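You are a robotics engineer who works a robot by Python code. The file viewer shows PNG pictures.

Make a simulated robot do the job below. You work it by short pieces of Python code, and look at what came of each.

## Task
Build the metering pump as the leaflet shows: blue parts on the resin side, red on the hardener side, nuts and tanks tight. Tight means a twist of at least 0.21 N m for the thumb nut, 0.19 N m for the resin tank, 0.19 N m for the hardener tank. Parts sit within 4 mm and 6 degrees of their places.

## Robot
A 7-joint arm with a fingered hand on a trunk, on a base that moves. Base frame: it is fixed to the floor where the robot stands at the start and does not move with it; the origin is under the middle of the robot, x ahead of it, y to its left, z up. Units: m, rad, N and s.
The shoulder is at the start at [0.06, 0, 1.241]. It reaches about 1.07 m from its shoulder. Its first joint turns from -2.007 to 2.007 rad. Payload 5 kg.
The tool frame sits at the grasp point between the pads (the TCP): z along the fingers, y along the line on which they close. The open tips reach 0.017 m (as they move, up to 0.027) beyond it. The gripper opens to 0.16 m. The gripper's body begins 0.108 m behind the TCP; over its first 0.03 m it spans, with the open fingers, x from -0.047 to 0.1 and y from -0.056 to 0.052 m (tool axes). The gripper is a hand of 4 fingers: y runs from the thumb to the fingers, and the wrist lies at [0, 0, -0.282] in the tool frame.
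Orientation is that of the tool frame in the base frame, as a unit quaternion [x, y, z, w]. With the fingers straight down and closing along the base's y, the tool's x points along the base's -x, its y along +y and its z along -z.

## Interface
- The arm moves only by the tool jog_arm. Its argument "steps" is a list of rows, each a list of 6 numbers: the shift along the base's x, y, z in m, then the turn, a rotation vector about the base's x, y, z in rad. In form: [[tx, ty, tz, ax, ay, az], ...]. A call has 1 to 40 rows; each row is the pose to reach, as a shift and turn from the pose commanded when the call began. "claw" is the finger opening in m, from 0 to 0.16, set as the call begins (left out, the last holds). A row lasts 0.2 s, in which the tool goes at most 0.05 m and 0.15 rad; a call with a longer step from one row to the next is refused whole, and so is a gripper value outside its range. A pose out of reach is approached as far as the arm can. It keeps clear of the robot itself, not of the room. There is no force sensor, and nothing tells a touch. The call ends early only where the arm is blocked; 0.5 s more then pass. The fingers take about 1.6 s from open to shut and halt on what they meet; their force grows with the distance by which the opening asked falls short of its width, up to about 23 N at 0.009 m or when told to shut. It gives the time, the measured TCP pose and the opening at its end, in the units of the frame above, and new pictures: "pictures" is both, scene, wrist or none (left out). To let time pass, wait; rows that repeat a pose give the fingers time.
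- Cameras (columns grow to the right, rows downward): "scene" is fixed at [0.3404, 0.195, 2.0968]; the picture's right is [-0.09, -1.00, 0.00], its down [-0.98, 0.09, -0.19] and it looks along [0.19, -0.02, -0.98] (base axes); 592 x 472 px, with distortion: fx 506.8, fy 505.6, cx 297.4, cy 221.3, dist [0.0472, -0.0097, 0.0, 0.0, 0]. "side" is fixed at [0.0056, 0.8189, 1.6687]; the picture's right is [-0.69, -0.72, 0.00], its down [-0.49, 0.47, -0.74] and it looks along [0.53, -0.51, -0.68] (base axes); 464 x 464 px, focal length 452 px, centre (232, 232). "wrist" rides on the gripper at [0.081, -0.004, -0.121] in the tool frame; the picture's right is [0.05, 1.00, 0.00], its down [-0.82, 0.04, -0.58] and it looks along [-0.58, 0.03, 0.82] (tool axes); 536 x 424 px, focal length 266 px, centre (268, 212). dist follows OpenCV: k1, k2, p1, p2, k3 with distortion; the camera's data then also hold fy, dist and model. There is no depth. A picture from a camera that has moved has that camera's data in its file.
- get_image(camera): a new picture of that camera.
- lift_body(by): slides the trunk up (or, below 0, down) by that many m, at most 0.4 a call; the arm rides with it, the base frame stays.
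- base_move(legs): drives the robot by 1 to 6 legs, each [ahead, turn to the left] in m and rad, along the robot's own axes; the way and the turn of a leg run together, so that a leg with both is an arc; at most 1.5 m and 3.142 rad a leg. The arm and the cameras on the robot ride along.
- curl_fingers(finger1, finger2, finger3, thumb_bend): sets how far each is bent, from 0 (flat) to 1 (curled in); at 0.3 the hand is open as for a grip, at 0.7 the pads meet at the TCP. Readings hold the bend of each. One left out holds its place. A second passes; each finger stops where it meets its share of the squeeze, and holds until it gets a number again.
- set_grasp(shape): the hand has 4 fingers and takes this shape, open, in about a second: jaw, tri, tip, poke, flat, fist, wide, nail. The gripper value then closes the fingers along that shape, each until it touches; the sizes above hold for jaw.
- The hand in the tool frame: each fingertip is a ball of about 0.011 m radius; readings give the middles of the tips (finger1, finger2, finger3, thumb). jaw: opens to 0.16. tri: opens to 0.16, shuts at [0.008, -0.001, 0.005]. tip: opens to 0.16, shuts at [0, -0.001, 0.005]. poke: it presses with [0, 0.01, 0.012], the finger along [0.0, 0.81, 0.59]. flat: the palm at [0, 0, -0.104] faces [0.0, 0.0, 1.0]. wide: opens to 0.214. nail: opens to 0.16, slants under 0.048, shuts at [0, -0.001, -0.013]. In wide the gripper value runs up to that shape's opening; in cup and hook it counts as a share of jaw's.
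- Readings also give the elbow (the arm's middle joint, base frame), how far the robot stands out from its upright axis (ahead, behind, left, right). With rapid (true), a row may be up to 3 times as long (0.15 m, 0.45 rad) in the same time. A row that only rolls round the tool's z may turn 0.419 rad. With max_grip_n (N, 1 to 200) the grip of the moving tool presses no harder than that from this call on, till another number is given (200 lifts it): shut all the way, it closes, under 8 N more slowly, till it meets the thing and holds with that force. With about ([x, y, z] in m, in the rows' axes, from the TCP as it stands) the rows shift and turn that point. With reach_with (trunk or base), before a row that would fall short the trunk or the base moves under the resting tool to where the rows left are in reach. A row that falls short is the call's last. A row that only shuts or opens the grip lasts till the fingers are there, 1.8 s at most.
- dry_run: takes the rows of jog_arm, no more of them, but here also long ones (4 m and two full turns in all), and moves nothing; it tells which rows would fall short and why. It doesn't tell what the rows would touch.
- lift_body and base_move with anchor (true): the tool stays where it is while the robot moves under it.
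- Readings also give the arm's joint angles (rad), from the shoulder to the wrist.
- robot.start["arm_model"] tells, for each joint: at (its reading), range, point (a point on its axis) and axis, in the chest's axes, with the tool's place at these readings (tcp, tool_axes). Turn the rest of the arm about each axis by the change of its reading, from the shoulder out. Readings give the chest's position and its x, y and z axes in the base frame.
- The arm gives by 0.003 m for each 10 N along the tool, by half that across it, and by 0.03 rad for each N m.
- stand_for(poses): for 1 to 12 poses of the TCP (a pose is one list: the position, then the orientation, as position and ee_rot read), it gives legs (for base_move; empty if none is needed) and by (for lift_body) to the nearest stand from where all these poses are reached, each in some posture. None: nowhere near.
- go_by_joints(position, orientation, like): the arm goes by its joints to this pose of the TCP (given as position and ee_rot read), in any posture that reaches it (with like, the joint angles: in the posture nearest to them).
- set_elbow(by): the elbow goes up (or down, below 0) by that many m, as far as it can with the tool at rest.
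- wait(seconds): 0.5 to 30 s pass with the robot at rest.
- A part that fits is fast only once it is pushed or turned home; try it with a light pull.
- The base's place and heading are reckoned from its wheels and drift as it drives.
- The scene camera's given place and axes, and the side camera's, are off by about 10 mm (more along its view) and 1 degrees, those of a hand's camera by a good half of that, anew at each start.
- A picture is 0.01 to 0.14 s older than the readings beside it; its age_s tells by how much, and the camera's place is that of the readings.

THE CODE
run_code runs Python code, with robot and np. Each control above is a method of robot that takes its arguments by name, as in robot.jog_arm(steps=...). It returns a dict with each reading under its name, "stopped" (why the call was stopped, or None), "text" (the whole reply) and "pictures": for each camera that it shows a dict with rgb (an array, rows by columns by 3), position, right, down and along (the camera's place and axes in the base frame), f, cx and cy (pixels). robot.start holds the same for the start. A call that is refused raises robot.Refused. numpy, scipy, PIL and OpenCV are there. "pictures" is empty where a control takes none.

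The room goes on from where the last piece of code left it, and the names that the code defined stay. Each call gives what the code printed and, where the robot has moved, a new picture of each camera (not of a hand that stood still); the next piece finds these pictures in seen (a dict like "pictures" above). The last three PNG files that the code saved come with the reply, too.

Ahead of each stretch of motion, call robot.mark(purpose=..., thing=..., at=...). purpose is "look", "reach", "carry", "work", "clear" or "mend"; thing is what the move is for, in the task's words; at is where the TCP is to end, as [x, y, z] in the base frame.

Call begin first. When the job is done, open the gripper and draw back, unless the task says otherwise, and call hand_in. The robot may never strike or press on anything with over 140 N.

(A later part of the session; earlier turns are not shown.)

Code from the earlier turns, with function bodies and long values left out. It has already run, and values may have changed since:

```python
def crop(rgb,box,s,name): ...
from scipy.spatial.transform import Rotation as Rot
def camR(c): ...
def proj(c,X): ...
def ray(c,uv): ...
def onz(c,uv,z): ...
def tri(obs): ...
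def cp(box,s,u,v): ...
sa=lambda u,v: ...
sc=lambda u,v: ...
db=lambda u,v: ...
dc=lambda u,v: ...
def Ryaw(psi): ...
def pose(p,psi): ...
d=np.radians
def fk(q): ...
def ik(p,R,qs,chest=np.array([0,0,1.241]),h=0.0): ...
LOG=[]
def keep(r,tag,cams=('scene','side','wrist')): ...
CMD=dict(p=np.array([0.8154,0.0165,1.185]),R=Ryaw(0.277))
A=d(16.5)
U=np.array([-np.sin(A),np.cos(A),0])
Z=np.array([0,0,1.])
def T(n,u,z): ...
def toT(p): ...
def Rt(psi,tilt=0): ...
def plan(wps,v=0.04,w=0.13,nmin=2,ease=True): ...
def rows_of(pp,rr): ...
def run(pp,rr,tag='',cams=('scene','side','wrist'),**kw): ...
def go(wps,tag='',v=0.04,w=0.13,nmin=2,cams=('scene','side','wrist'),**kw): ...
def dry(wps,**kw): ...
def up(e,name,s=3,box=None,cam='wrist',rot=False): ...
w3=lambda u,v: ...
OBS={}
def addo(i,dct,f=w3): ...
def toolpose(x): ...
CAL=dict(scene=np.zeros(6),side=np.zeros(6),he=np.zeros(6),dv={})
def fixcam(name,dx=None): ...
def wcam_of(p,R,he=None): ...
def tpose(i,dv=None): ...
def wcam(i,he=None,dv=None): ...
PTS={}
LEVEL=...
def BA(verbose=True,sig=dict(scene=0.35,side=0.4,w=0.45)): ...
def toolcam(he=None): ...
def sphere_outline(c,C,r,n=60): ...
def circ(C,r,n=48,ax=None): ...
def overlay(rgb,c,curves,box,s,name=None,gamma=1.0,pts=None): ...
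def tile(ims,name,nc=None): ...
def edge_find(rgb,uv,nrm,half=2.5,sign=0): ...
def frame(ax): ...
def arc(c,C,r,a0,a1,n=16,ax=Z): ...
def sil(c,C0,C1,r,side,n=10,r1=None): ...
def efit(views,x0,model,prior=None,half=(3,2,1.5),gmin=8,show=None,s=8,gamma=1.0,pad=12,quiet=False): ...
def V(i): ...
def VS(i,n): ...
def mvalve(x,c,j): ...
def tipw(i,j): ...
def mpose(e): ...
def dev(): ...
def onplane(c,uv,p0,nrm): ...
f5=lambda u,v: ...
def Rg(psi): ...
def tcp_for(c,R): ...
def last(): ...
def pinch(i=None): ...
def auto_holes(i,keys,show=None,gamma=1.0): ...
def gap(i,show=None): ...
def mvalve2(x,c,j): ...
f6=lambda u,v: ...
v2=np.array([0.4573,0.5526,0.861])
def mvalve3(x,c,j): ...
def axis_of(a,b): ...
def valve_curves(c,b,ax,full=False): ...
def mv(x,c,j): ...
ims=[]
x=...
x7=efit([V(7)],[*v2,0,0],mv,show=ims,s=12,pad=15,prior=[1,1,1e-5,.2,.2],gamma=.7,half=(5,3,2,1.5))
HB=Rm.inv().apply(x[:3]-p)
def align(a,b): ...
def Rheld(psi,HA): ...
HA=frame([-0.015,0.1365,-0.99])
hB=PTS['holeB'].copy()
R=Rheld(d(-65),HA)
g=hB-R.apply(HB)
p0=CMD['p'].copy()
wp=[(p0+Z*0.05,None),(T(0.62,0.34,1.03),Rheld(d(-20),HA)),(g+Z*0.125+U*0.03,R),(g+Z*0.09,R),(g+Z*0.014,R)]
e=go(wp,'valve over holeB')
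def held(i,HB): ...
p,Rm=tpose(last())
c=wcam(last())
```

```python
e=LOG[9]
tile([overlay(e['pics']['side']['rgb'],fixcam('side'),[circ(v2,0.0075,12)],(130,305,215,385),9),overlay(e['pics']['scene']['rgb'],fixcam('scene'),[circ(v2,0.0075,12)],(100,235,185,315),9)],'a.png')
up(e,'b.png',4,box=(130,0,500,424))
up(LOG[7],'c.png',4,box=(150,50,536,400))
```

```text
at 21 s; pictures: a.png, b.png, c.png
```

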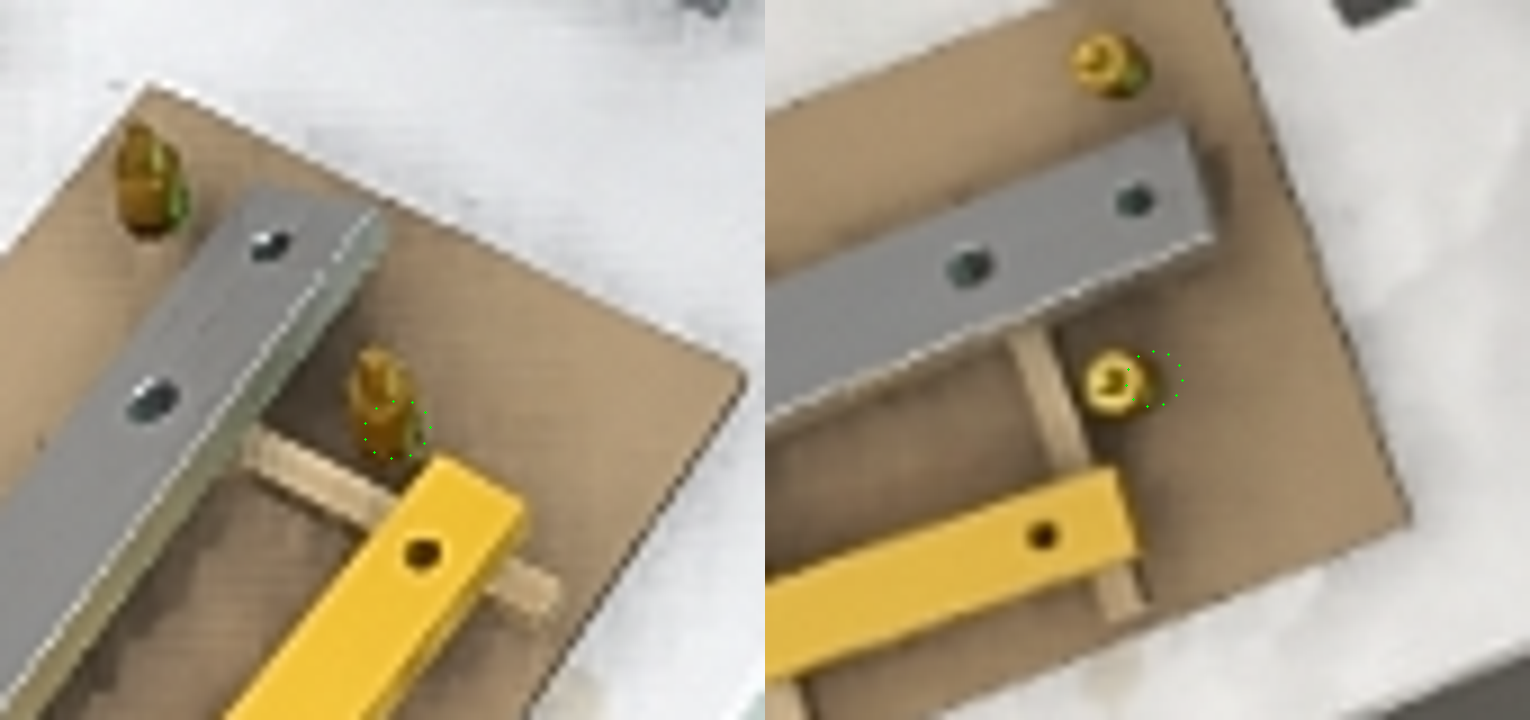

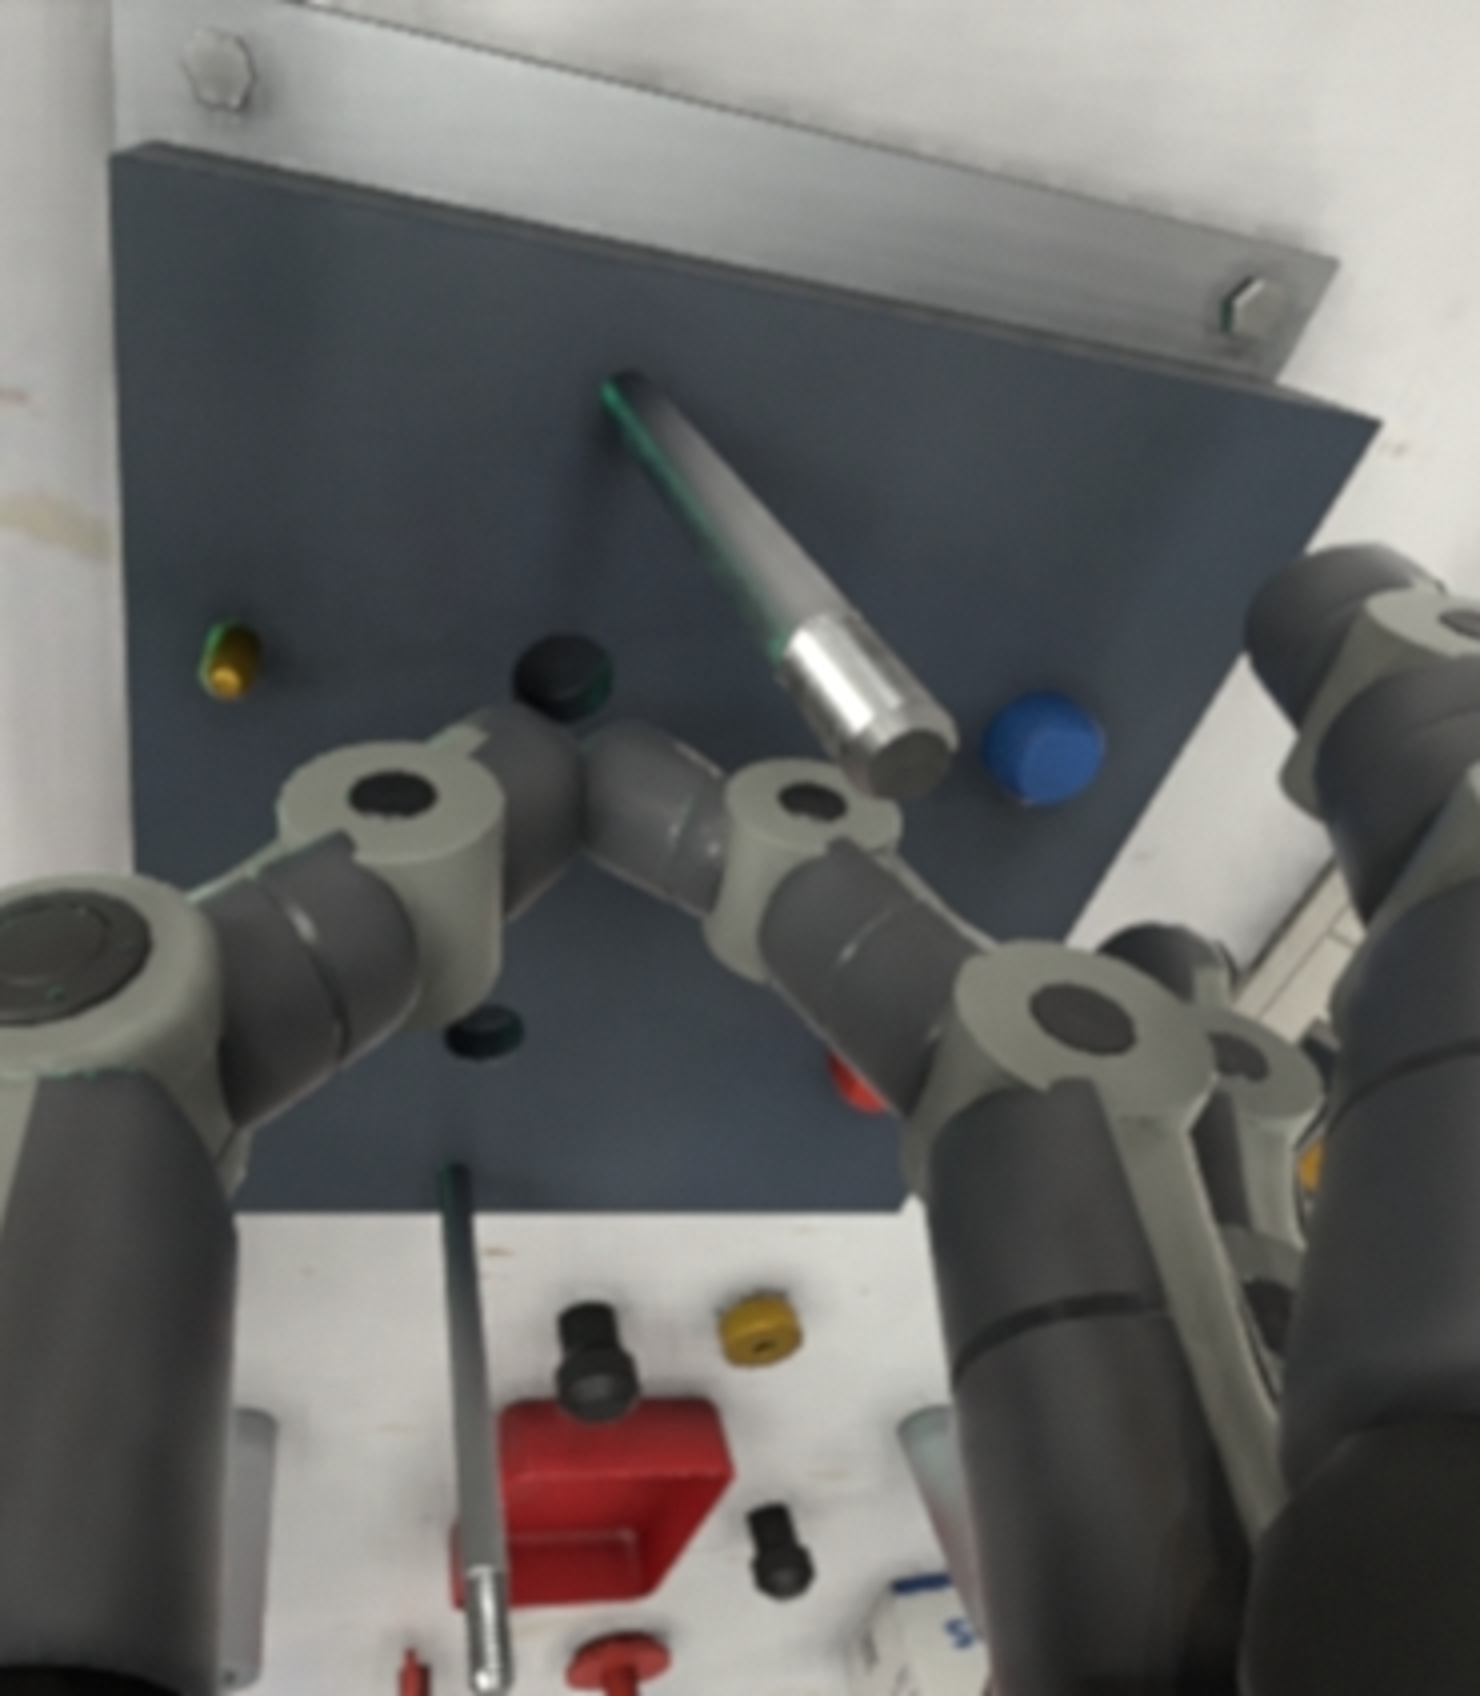

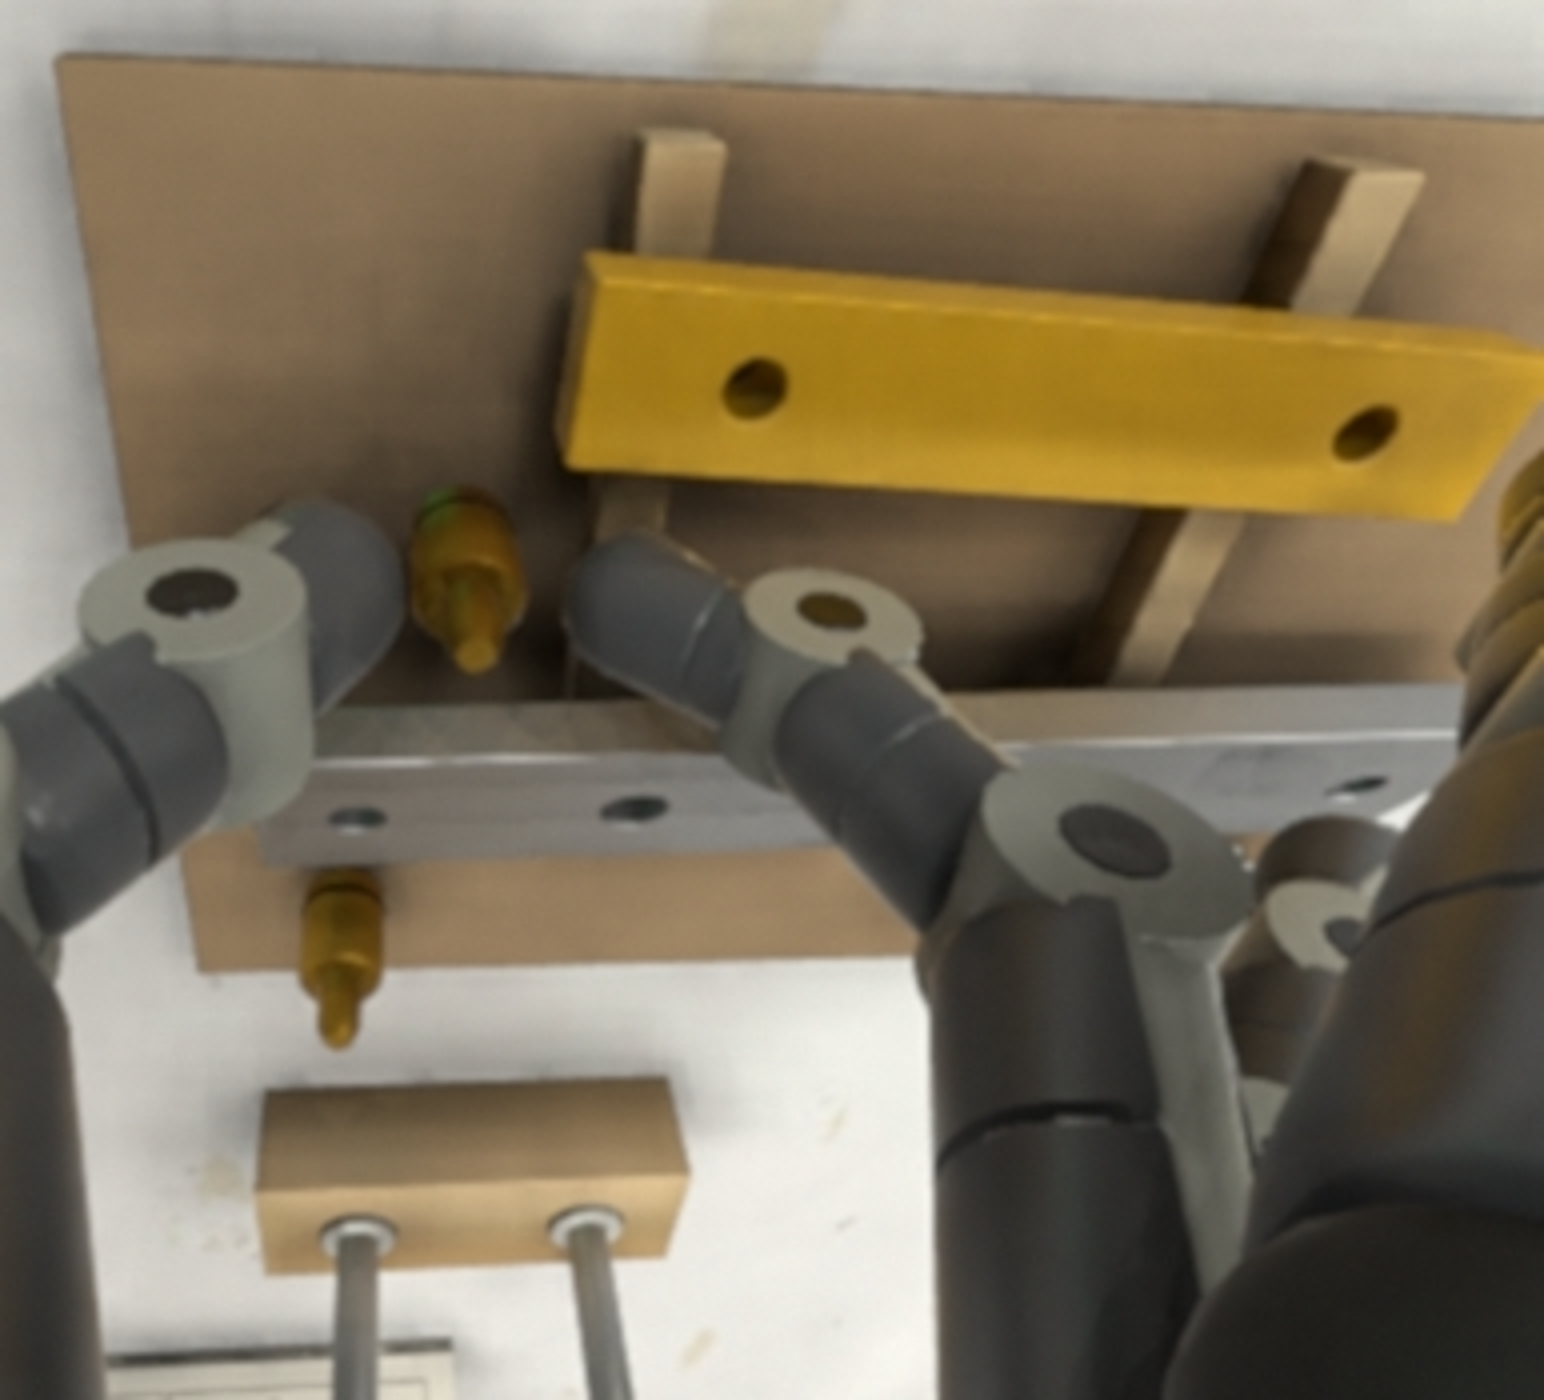

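```python
f9=lambda u,v:cp((130,0),4,u,v);f7=lambda u,v:cp((150,50),4,u,v)
addo(9,dict(cFL=(109,158),cBL=(1382,424),cBR=(900,1212),rodBtop=(909,764),nipB=(226,682),studB=(1052,759),nut2=(764,1346),kn2=(596,1387),kn1=(784,1577)),f9)
ims=[];auto_holes(9,['holeB'],ims,gamma=.6);auto_holes(7,['yk1','yk2'],ims)
addo(9,dict(holeR=(484,1032)),f9)
addo(7,dict(card3=(59,56),card2=(198,972),ykc=(565,468),br4=(357,820),br3=(634,811),br2=(1357,786),dw1=(648,148),dw2=(727,151),v1=(339,1036)),f7)
BA()
ct=toolcam()
print(proj(ct,np.array([0,0.0095,0.0062])),proj(ct,np.array([0,0.0,0.0046])))
for i in(4,5,6,7,9):
    C=np.array(LOG[i]['r']['fingertips'][1]);uv=proj(ct,C)
    ims.append(overlay(LOG[i]['pics']['wrist']['rgb'],ct,[sphere_outline(ct,C,0.011)],(uv[0]-28,uv[1]-28,uv[0]+28,uv[1]+28),8,gamma=.7))
tile(ims,'a.png',4)
def jac(q):
    p,R,_=fk(q);J=np.zeros((6,7))
    for i in range(7):
        dq=np.zeros(7);dq[i]=1e-5;p2,R2,_=fk(q+dq);J[:3,i]=(p2-p)/1e-5;J[3:,i]=Rot.from_matrix(R2@R.T).as_rotvec()/1e-5
    Rh=Rot.from_euler('z',0.2776).as_matrix();return np.vstack([Rh@J[:3],Rh@J[3:]])
for i in range(2,10):
    x=LOG[i];p,R=tpose(i);dv=np.r_[p-x['cp'],(R*x['cR'].inv()).as_rotvec()];q=np.array(x['r']['joint angles'])
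    print(i,(1000*dv).round(1),'dq',(1000*np.linalg.pinv(jac(q))@dv).round(1),'moved',(q-LOG[i-1]['r']['joint angles']).round(3),x['r']['chest position'][2])
```

```text
9 holeB [ 0.7 -0.8] 8.6
7 yk1 [-1.4  0.3] 3.95
7 yk2 [-1.1  0.2] 3.96
scene rms 0.31 [('cFL', [-1.1, -0.4]), ('cFR', [-0.1, -1.2]), ('v1', [-1.0, -0.0])]
side rms 0.29 [('sp2', [0.1, 1.5]), ('brTB', [0.0, -1.0])]
1 rms 0.23 []
2 rms 0.13 []
3 rms 0.29 []
4 rms 0.27 []
5 rms 0.31 []
6 rms 0.43 [('br2', [0.5, -0.9]), ('dw2', [0.5, 1.1])]
7 rms 12.83 [('br2', [-60.2, 1.9])]
9 rms 0.31 []
scene [-0.0026  0.0011  0.0037 -0.0062  0.0113 -0.001 ] 
side [-0.0009 -0.0029 -0.0022  0.0099 -0.0012 -0.0056] 
he [-0.0013 -0.0033  0.0035 -0.0008 -0.0012 -0.0018] +- [0.0005 0.0005 0.0021 0.0017 0.0015 0.0015]
1 [-0.0001 -0.      0.0001 -0.0001  0.0001  0.0001]
2 [ 0.0001  0.      0.0001  0.     -0.0003  0.0001]
3 [-0.0001 -0.0001  0.0005  0.0006  0.0005  0.0004]
4 [ 0.0006 -0.0002 -0.0004  0.      0.     -0.0005]
5 [-0.0003 -0.0002  0.0001 -0.0004  0.0009  0.0002]
6 [-0.0003  0.0002  0.0003  0.001  -0.0004  0.0004]
7 [ 0.0002 -0.     -0.      0.0001  0.0006 -0.0019]
9 [-0.0001  0.0004 -0.0006 -0.0012 -0.0003  0.0009]
br1 [0.4492 0.7171 0.8817] T [0.6343 0.56   0.8817] +- [0.8 0.8 2.3]
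br2 [0.4622 0.6727 0.8817] T [0.6342 0.5137 0.8817] +- [0.7 0.7 2.3]
br3 [0.4892 0.5933 0.8817] T [0.6375 0.4299 0.8817] +- [0.5 0.5 2.3]
br4 [0.5034 0.5492 0.8819] T [0.6387 0.3836 0.8819] +- [0.5 0.4 2.3]
brBF [0.4882 0.5269 0.8808] T [0.6177 0.3665 0.8808] +- [0.9 0.7 2.6]
brTB [0.5253 0.5391 0.8758] T [0.6567 0.3677 0.8758] +- [0.8 0.5 2.4]
brTF [0.4904 0.5283 0.8899] T [0.6202 0.3673 0.8899] +- [0.7 0.5 2.4]
cBL [0.6903 0.4596 0.8964] T [0.7924 0.2446 0.8964] +- [0.6 0.5 2.2]
cBR [0.7518 0.2604 0.8964] T [0.7949 0.0362 0.8964] +- [0.7 0.7 2.2]
cFL [0.505  0.4023 0.896 ] T [0.5984 0.2423 0.896 ] +- [0.5 0.5 2.2]
cFR [0.566  0.2046 0.8963] T [0.6008 0.0355 0.8963] +- [0.7 0.8 2.2]
card1 [0.5034 0.7639 0.8612] T [0.6996 0.5895 0.8612] +- [0.9 0.9 2.3]
card2 [0.5752 0.5349 0.8612] T [0.7035 0.3495 0.8612] +- [0.7 0.5 2.3]
card3 [0.4116 0.4854 0.8612] T [0.5325 0.3485 0.8612] +- [0.5 0.5 2.3]
card4 [0.3416 0.7139 0.8611] T [0.5303 0.5875 0.8611] +- [0.9 0.9 2.3]
cyl1 [0.9243 0.1007 0.931 ] T [ 0.9148 -0.166   0.931 ] +- [0.9 0.9 2.3]
cyl2 [0.6398 0.0345 0.9311] T [ 0.6233 -0.1486  0.9311] +- [1.1 1.1 2.3]
dw1 [0.3962 0.5538 0.8731] T [0.5372 0.4185 0.8731] +- [0.4 0.4 2.3]
dw2 [0.3934 0.563  0.8729] T [0.5371 0.4281 0.8729] +- [0.5 0.5 2.3]
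holeB [0.5899 0.3637 0.8966] T [0.6689 0.1812 0.8966] +- [0.5 0.5 2.2]
holeR [0.6145 0.2834 0.8966] T [0.6697 0.0972 0.8966] +- [0.6 0.7 2.2]
kn1 [0.8995 0.0105 0.885 ] T [ 0.8654 -0.2454  0.885 ] +- [1.  1.  2.4]
kn2 [0.7312 0.1342 0.8837] T [ 0.7392 -0.079   0.8837] +- [0.7 0.8 2.3]
lfR [0.8636 0.2478 0.8607] T [ 0.8985 -0.0077  0.8607] +- [0.9 0.7 2.4]
lidB [ 0.6554 -0.2052  0.8859] T [ 0.5701 -0.3829  0.8859] +- [1.5 1.8 3.5]
lidR [ 0.9068 -0.1454  0.8833] T [ 0.8282 -0.3969  0.8833] +- [1.2 1.3 2.7]
nipB [0.5391 0.348  0.9098] T [0.6157 0.1806 0.9098] +- [0.5 0.5 2.2]
nipR [0.5635 0.2682 0.9096] T [0.6165 0.0971 0.9096] +- [0.6 0.7 2.2]
nut1 [0.9491 0.1992 0.8716] T [ 0.9666 -0.0786  0.8716] +- [0.9 0.8 2.3]
nut2 [0.7888 0.1553 0.8717] T [ 0.8004 -0.0751  0.8717] +- [0.8 0.8 2.3]
p1 [0.6159 0.6381 0.9642] T [0.7718 0.4369 0.9642] +- [1.  0.7 2.4]
p2 [0.6307 0.5861 0.9642] T [0.7712 0.3829 0.9642] +- [1.  0.8 2.4]
rodBtop [0.5761 0.4076 0.9975] T [0.6681 0.2272 0.9975] +- [0.6 0.5 2.2]
rodRtop [0.6272 0.2403 0.9973] T [0.6696 0.0523 0.9973] +- [0.7 0.9 2.2]
sp1 [0.4854 0.7256 0.8975] T [0.6715 0.5579 0.8975] +- [0.9 0.8 2.3]
sp2 [0.4984 0.679  0.8974] T [0.6708 0.5094 0.8974] +- [0.8 0.8 2.3]
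spoB [ 1.009 -0.248  0.888] T [ 0.897  -0.5244  0.888 ] +- [2.4 2.2 3.9]
spoR [ 0.8066 -0.1817  0.8883] T [ 0.7218 -0.4033  0.8883] +- [1.2 1.5 3.1]
st1 [0.8907 0.1814 0.8565] T [ 0.9055 -0.079   0.8565] +- [0.9 0.8 2.4]
studB [0.6761 0.3899 0.9058] T [0.7589 0.1818 0.9058] +- [0.7 0.5 2.3]
studR [0.7006 0.3097 0.906 ] T [0.7597 0.098  0.906 ] +- [0.6 0.7 2.3]
tankB [ 0.7913 -0.3209  0.9797] T [ 0.6676 -0.5325  0.9797] +- [1.8 2.2 3.5]
tankR [ 0.6075 -0.061   0.9798] T [ 0.5652 -0.231   0.9798] +- [1.3 1.4 3. ]
v1 [0.5405 0.5567 0.8962] T [0.6764 0.3803 0.8962] +- [0.8 0.5 2.3]
v2 [0.4438 0.5237 0.8961] T [0.5742 0.3761 0.8961] +- [0.5 0.6 2.3]
yk1 [0.3958 0.6569 0.885 ] T [0.566  0.5175 0.885 ] +- [0.5 0.7 2.3]
yk2 [0.4161 0.5751 0.8851] T [0.5623 0.4332 0.8851] +- [0.4 0.5 2.3]
ykc [0.4332 0.5569 0.8849] T [0.5735 0.4109 0.8849] +- [0.4 0.4 2.3]
ykf [0.4099 0.5512 0.885 ] T [0.5496 0.4121 0.885 ] +- [0.4 0.5 2.3]
[289.6627 200.9927] [272.612  201.8305]
2 [-2.  -0.  -2.6 -1.4 -2.  -4.1] dq [-10.2   1.2  -6.1   7.4  -8.8  -8.9  20.9] moved [-0.529  0.046  0.185  0.263 -0.046 -0.764  1.136] 1.2413
3 [ 0.6  0.9 -1.2  1.6  2.2  0.4] dq [ 2.9  4.4  1.3 -2.5  5.2 -1.8 -4.9] moved [-0.347  0.003 -0.092  0.04   0.187  0.333  1.01 ] 1.2409
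4 [-2.2 -3.2 -1.7  1.6 -0.4 -0.5] dq [ -2.6  -3.1   0.8  13.3   4.8 -14.    5.8] moved [-0.398  0.307  0.038 -0.115  0.119 -0.22   0.951] 1.241
5 [-1.  -1.6 -1.8  1.1  0.4  1.5] dq [ 0.9  0.9  2.2  5.9  3.3 -9.2  0.6] moved [ 0.009  0.094  0.019 -0.019  0.038 -0.089  0.018] 1.2409
6 [ 0.8  0.3 -0.  -2.1  1.5  1. ] dq [ 3.3  1.8  1.9 -4.  -0.7  5.4 -5.3] moved [ 0.178  0.021  0.203 -0.049 -0.282 -0.029 -0.679] 1.241
7 [-1.8  1.6  3.5  9.7  0.8  1.4] dq [ 1.3 -9.   4.2  6.4  3.2 -7.6  2.4] moved [ 0.153  0.055  0.169 -0.007 -0.192 -0.018 -0.499] 1.2411
8 [-1.9  2.9  3.  10.4  1.6  2.5] dq [ 1.5 -6.   5.2  2.5  3.  -6.7  0.8] moved [ 0.002 -0.002  0.002 -0.002  0.     0.004 -0.002] 1.2409
9 [-2.4 -0.3  0.8  1.4  0.1  4.4] dq [-2.8 -5.1  1.1  6.1 -0.2 -2.5  0.7] moved [ 0.057 -0.314 -0.368  0.423  0.261 -0.236  0.972] 1.2408
at 21 s; pictures: a.png
```

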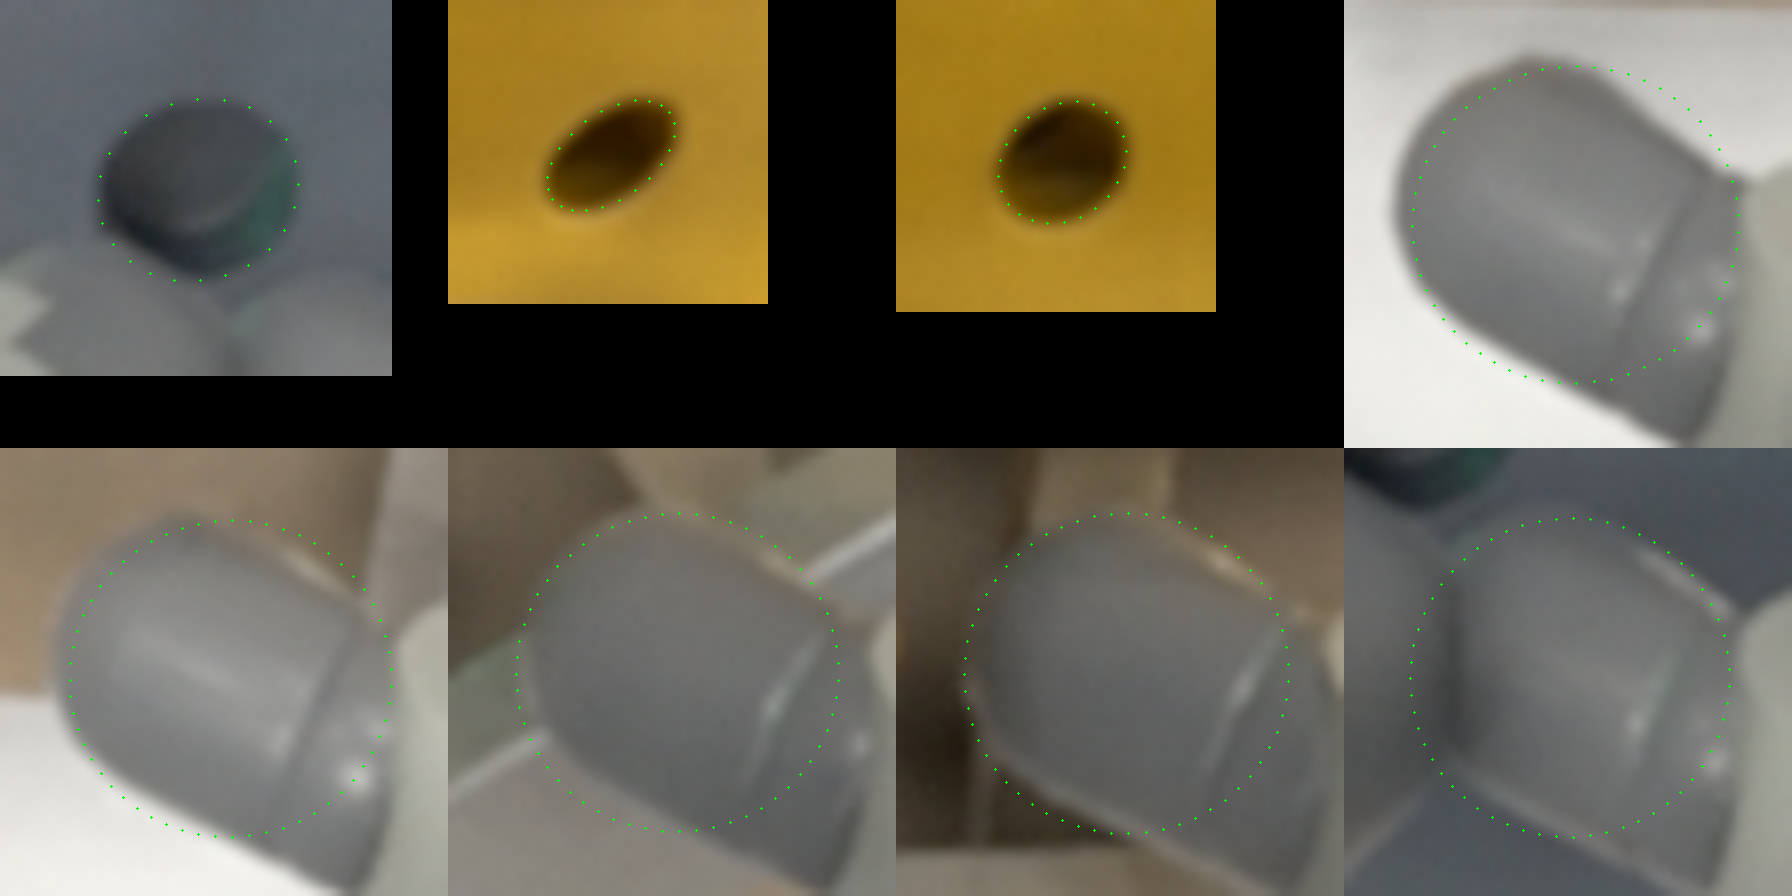

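```python
OBS[(7,'br1')]=OBS.pop((7,'br2'))
for k in [k for k in OBS if k[1] in('v1','v2')]: OBS.pop(k)
LEVEL.remove(['v1','v2']);PTS.pop('v1');PTS.pop('v2')
BA(False);print(CAL['he']);ZC=PTS['card2'][2];print(ZC,PTS['holeB'],PTS['dw1'])
def profile_curves(c,b,ax,prof):
    L=[np.array([b+ax*h+s*r*frame(np.cross(ax,c['position']-b)) for h,r in prof]) for s in(1,-1)]
    return [np.vstack([circ(b+ax*h,r,28,ax) for h,r in prof])]
prof=[(0,0.007),(0.006,0.0078),(0.023,0.0078),(0.0345,0.0027)]
ims=[]
for i,n in[(7,'w'),(6,'w'),(5,'w'),(4,'w')]:
    rgb,c=V(i);b=np.array([0.5410,0.5567,ZC]);uv=proj(c,b+Z*0.017)
    ims.append(overlay(rgb,c,profile_curves(c,b,Z,prof),(uv[0]-30,uv[1]-30,uv[0]+30,uv[1]+30),14,gamma=.7))
tile(ims,'a.png',2)
```

```text
[-0.0014 -0.0035  0.0035 -0.0017 -0.0014 -0.0022]
0.8613183888893038 [0.5899 0.3638 0.8967] [0.3962 0.5538 0.8732]
at 21 s; pictures: a.png
```

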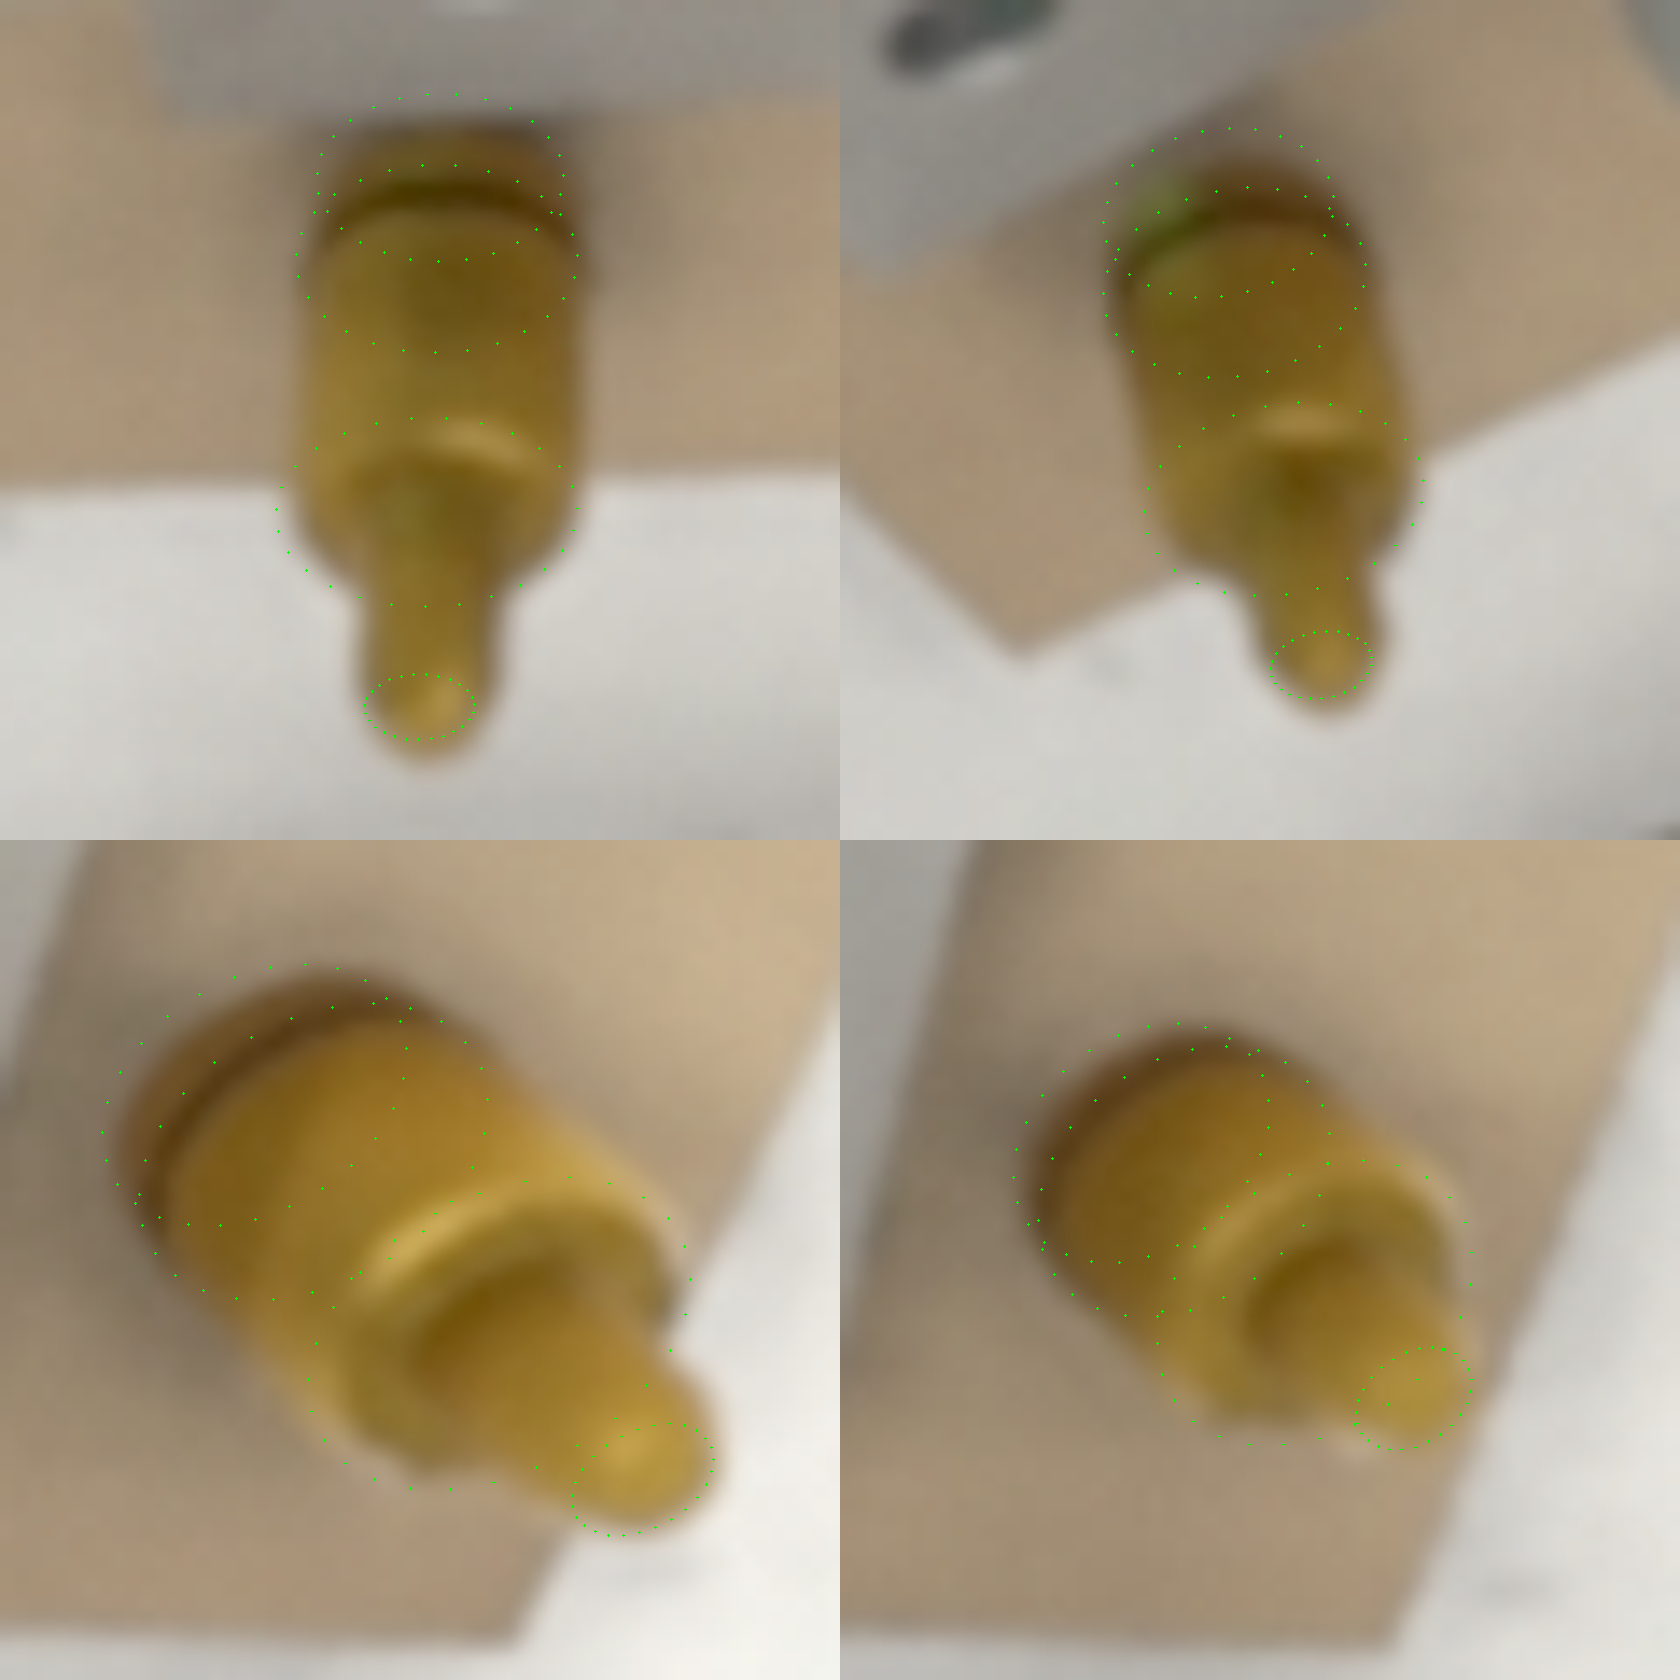

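```python
def valve_curves(c,b,ax):
    m=b+ax*0.0065;t=b+ax*0.0245;tt=b+ax*0.0352;r=0.0075
    return [arc(c,b+ax*.0005,0.0068,-50,50,8,ax),sil(c,m,m+ax*0.010,r,1,6),sil(c,m,m+ax*0.010,r,-1,6),sil(c,b+ax*.029,b+ax*0.033,.0035,1,3),sil(c,b+ax*.029,b+ax*0.033,.0035,-1,3),arc(c,tt,0.0028,100,260,9,ax)]
mvu=lambda x,c,j:valve_curves(c,np.r_[x[:2],ZC],Z)
ims=[]
x=efit([V(7),V(6),V(5),V(4)],[0.541,0.5567],mvu,show=ims,gamma=.7,s=6);v1=np.r_[x,ZC]
x=efit([VS(9,'side'),VS(9,'scene')],[0.456,0.557],mvu,show=ims,s=12,half=(2,1.5));v2=np.r_[x,ZC];print(toT(v1),toT(v2))
tile(ims,'b.png',3)
PC=np.array([0,0.0012,0.0052]);TILT=d(-4.5)
R=Rg(A);g=tcp_for(v2+Z*0.022,R)
robot.mark(purpose='mend',thing='brass valve',at=list(g))
p0=CMD['p'].copy()
e=go([(p0+Z*0.075,None),(p0+Z*0.10+U*0.04,None),(T(0.61,0.35,1.0),Rg(d(-5))),(g+Z*0.06,R),(g+Z*0.02,R)],'over v2',claw=0.026)
print(toT(pinch()-v2),dev(),e['r']['fingertips'])
ims=[];x=efit([V(last())],v2[:2],mvu,show=ims,s=8,pad=45,gamma=.7);tile(ims,'a.png');print(toT(np.r_[x,ZC]),gap(last()))
```

```text
fit [0.5413 0.5571] sd mm [0.11 0.06] med px 0.52
fit [0.4545 0.5564] sd mm [0.34 0.27] med px 0.33
[0.6772 0.3804 0.8613] [0.5938 0.4044 0.8613]
# 10 over v2 pos [0.4537 0.5572 0.9081] w 0.0257 stopped None
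   dev mm [-1.3  2.3 -0.3] rot [-0.0015 -0.0015  0.0012] q [-0.791, 0.707, 0.281, 1.958, -0.456, 0.525, -0.428] t 24.8
[-0.0005  0.0017  0.0426] [-0.001   0.0015  0.0006] [[0.0301, 0.1231, -0.0134], [-0.0005, 0.0241, 0.0057], [-0.0301, 0.1245, -0.0153], [0.0002, -0.0262, 0.0041]]
fit [0.4556 0.5572] sd mm [0.11 0.09] med px 0.29
[0.595  0.4048 0.8613] [-0.0129  0.0126]
at 25 s; pictures: scene, wrist, side, b.png, a.png
```

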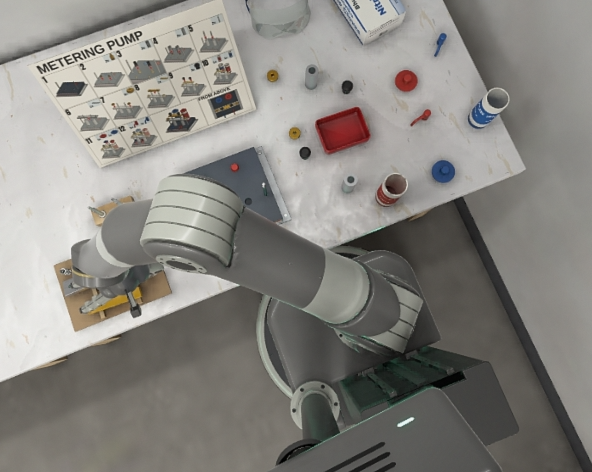

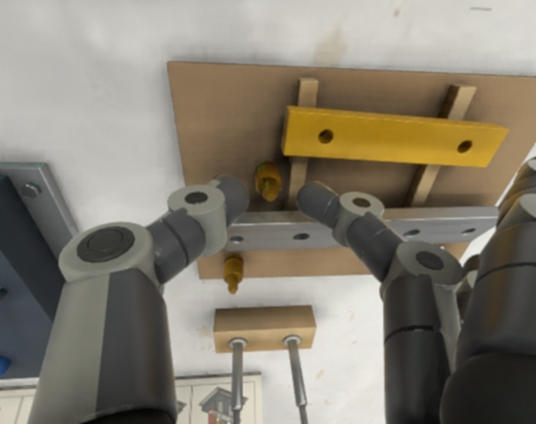

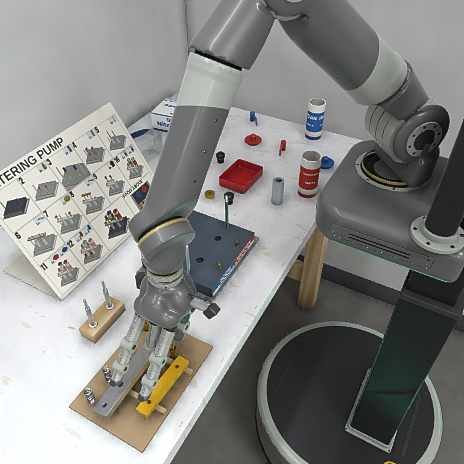

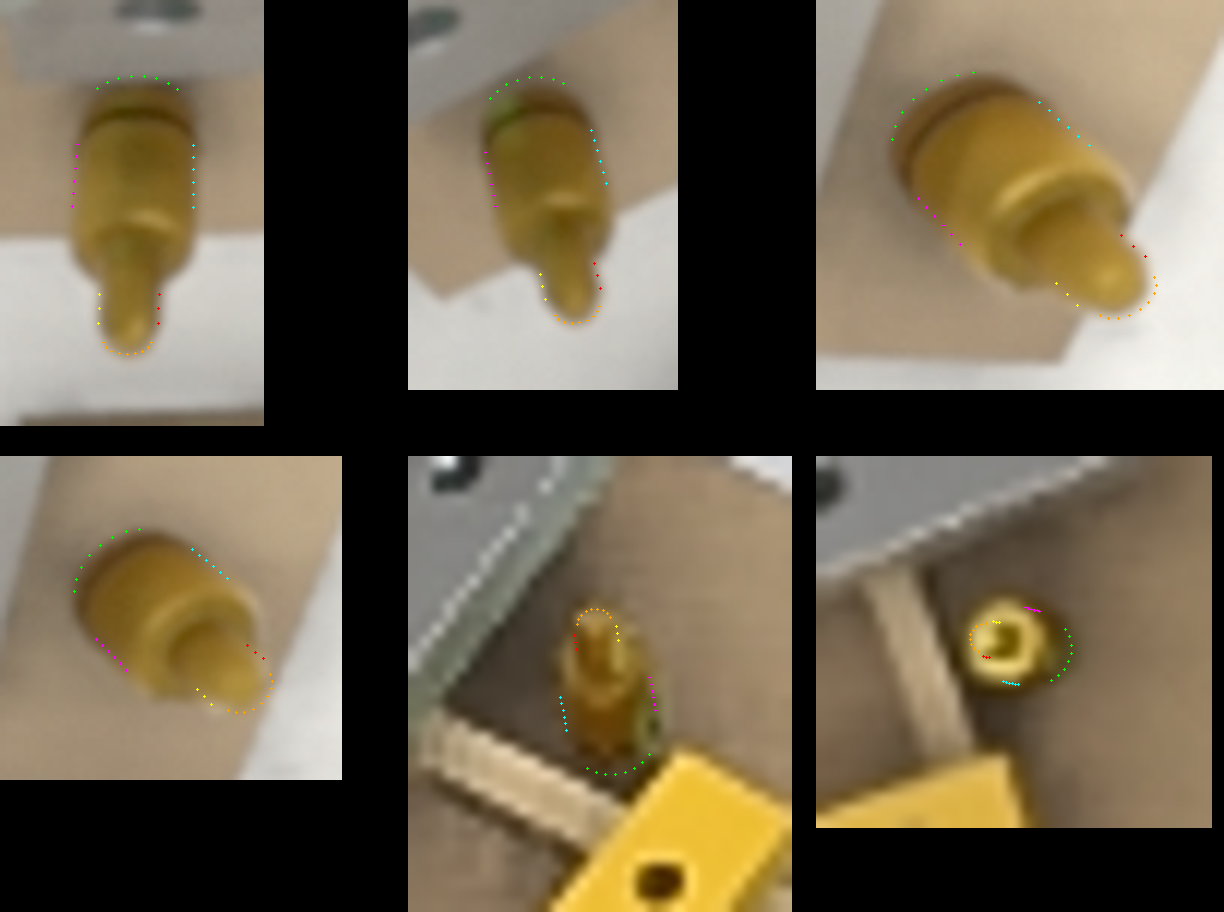

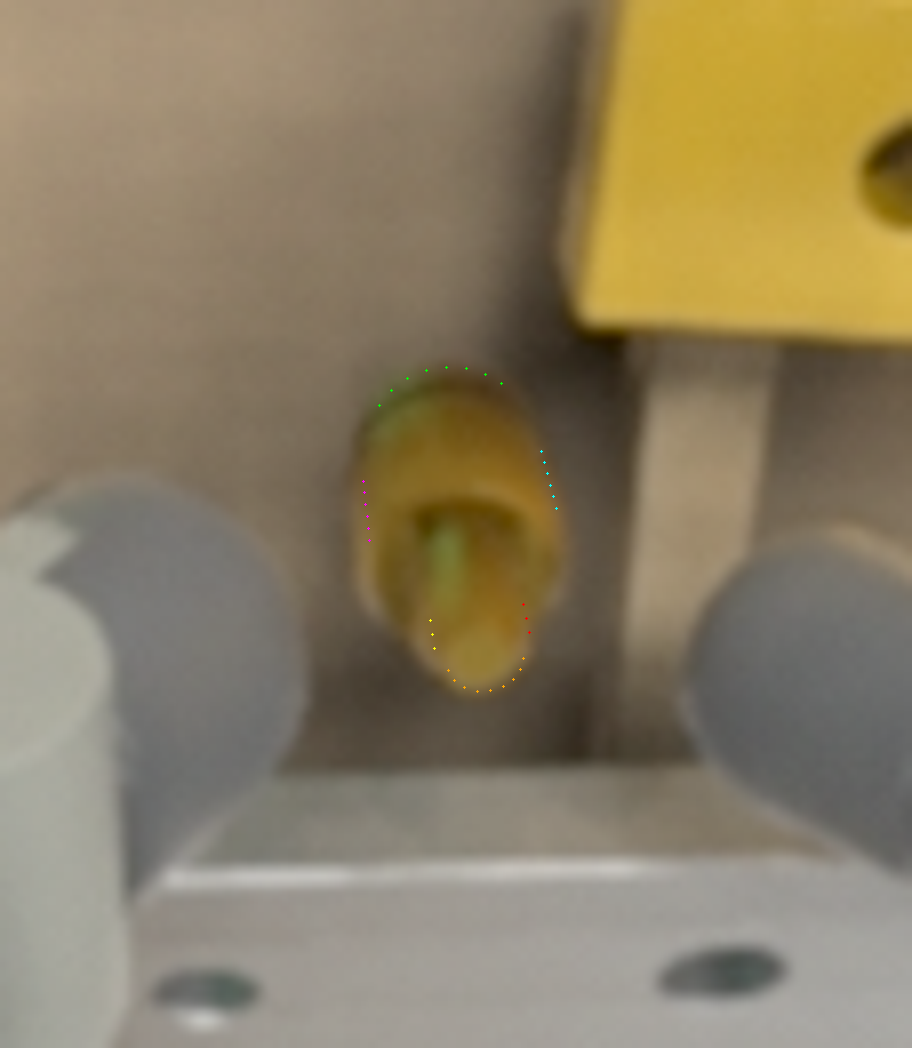

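```python
v2=np.r_[x,ZC]
e=go([(CMD['p']+(v2+Z*0.0222-pinch()),None)],'at v2 again',v=0.01,claw=0.022)
print(toT(pinch()-v2),dev(),e['r']['fingertips'])
ims=[];x=efit([V(last())],v2[:2],mvu,show=ims,s=8,pad=45,gamma=.7,half=(2,1.5));tile(ims,'a.png');print(toT(np.r_[x,ZC]),gap(last()))
p,Rm=tpose(last());print(Rm.inv().apply(np.r_[x,ZC]+Z*0.022-p))
```

```text
# 11 at v2 again pos [0.4572 0.5556 0.8909] w 0.0242 stopped None
   dev mm [0.2 1.4 2.9] rot [ 0.0085 -0.0002  0.0034] q [-0.794, 0.74, 0.269, 1.957, -0.459, 0.478, -0.412] t 26.1
[0.0005 0.0002 0.0249] [-0.0006  0.0017  0.0032] [[0.0297, 0.1225, -0.0122], [0.0, 0.0194, 0.0053], [-0.0305, 0.1175, -0.0088], [0.0004, -0.0242, 0.004]]
fit [0.4554 0.5565] sd mm [0.08 0.09] med px 0.24
[0.5947 0.4043 0.8613] [-0.0115  0.0085]
[0.0008 0.0002 0.008 ]
at 26 s; pictures: scene, wrist, side, a.png
```

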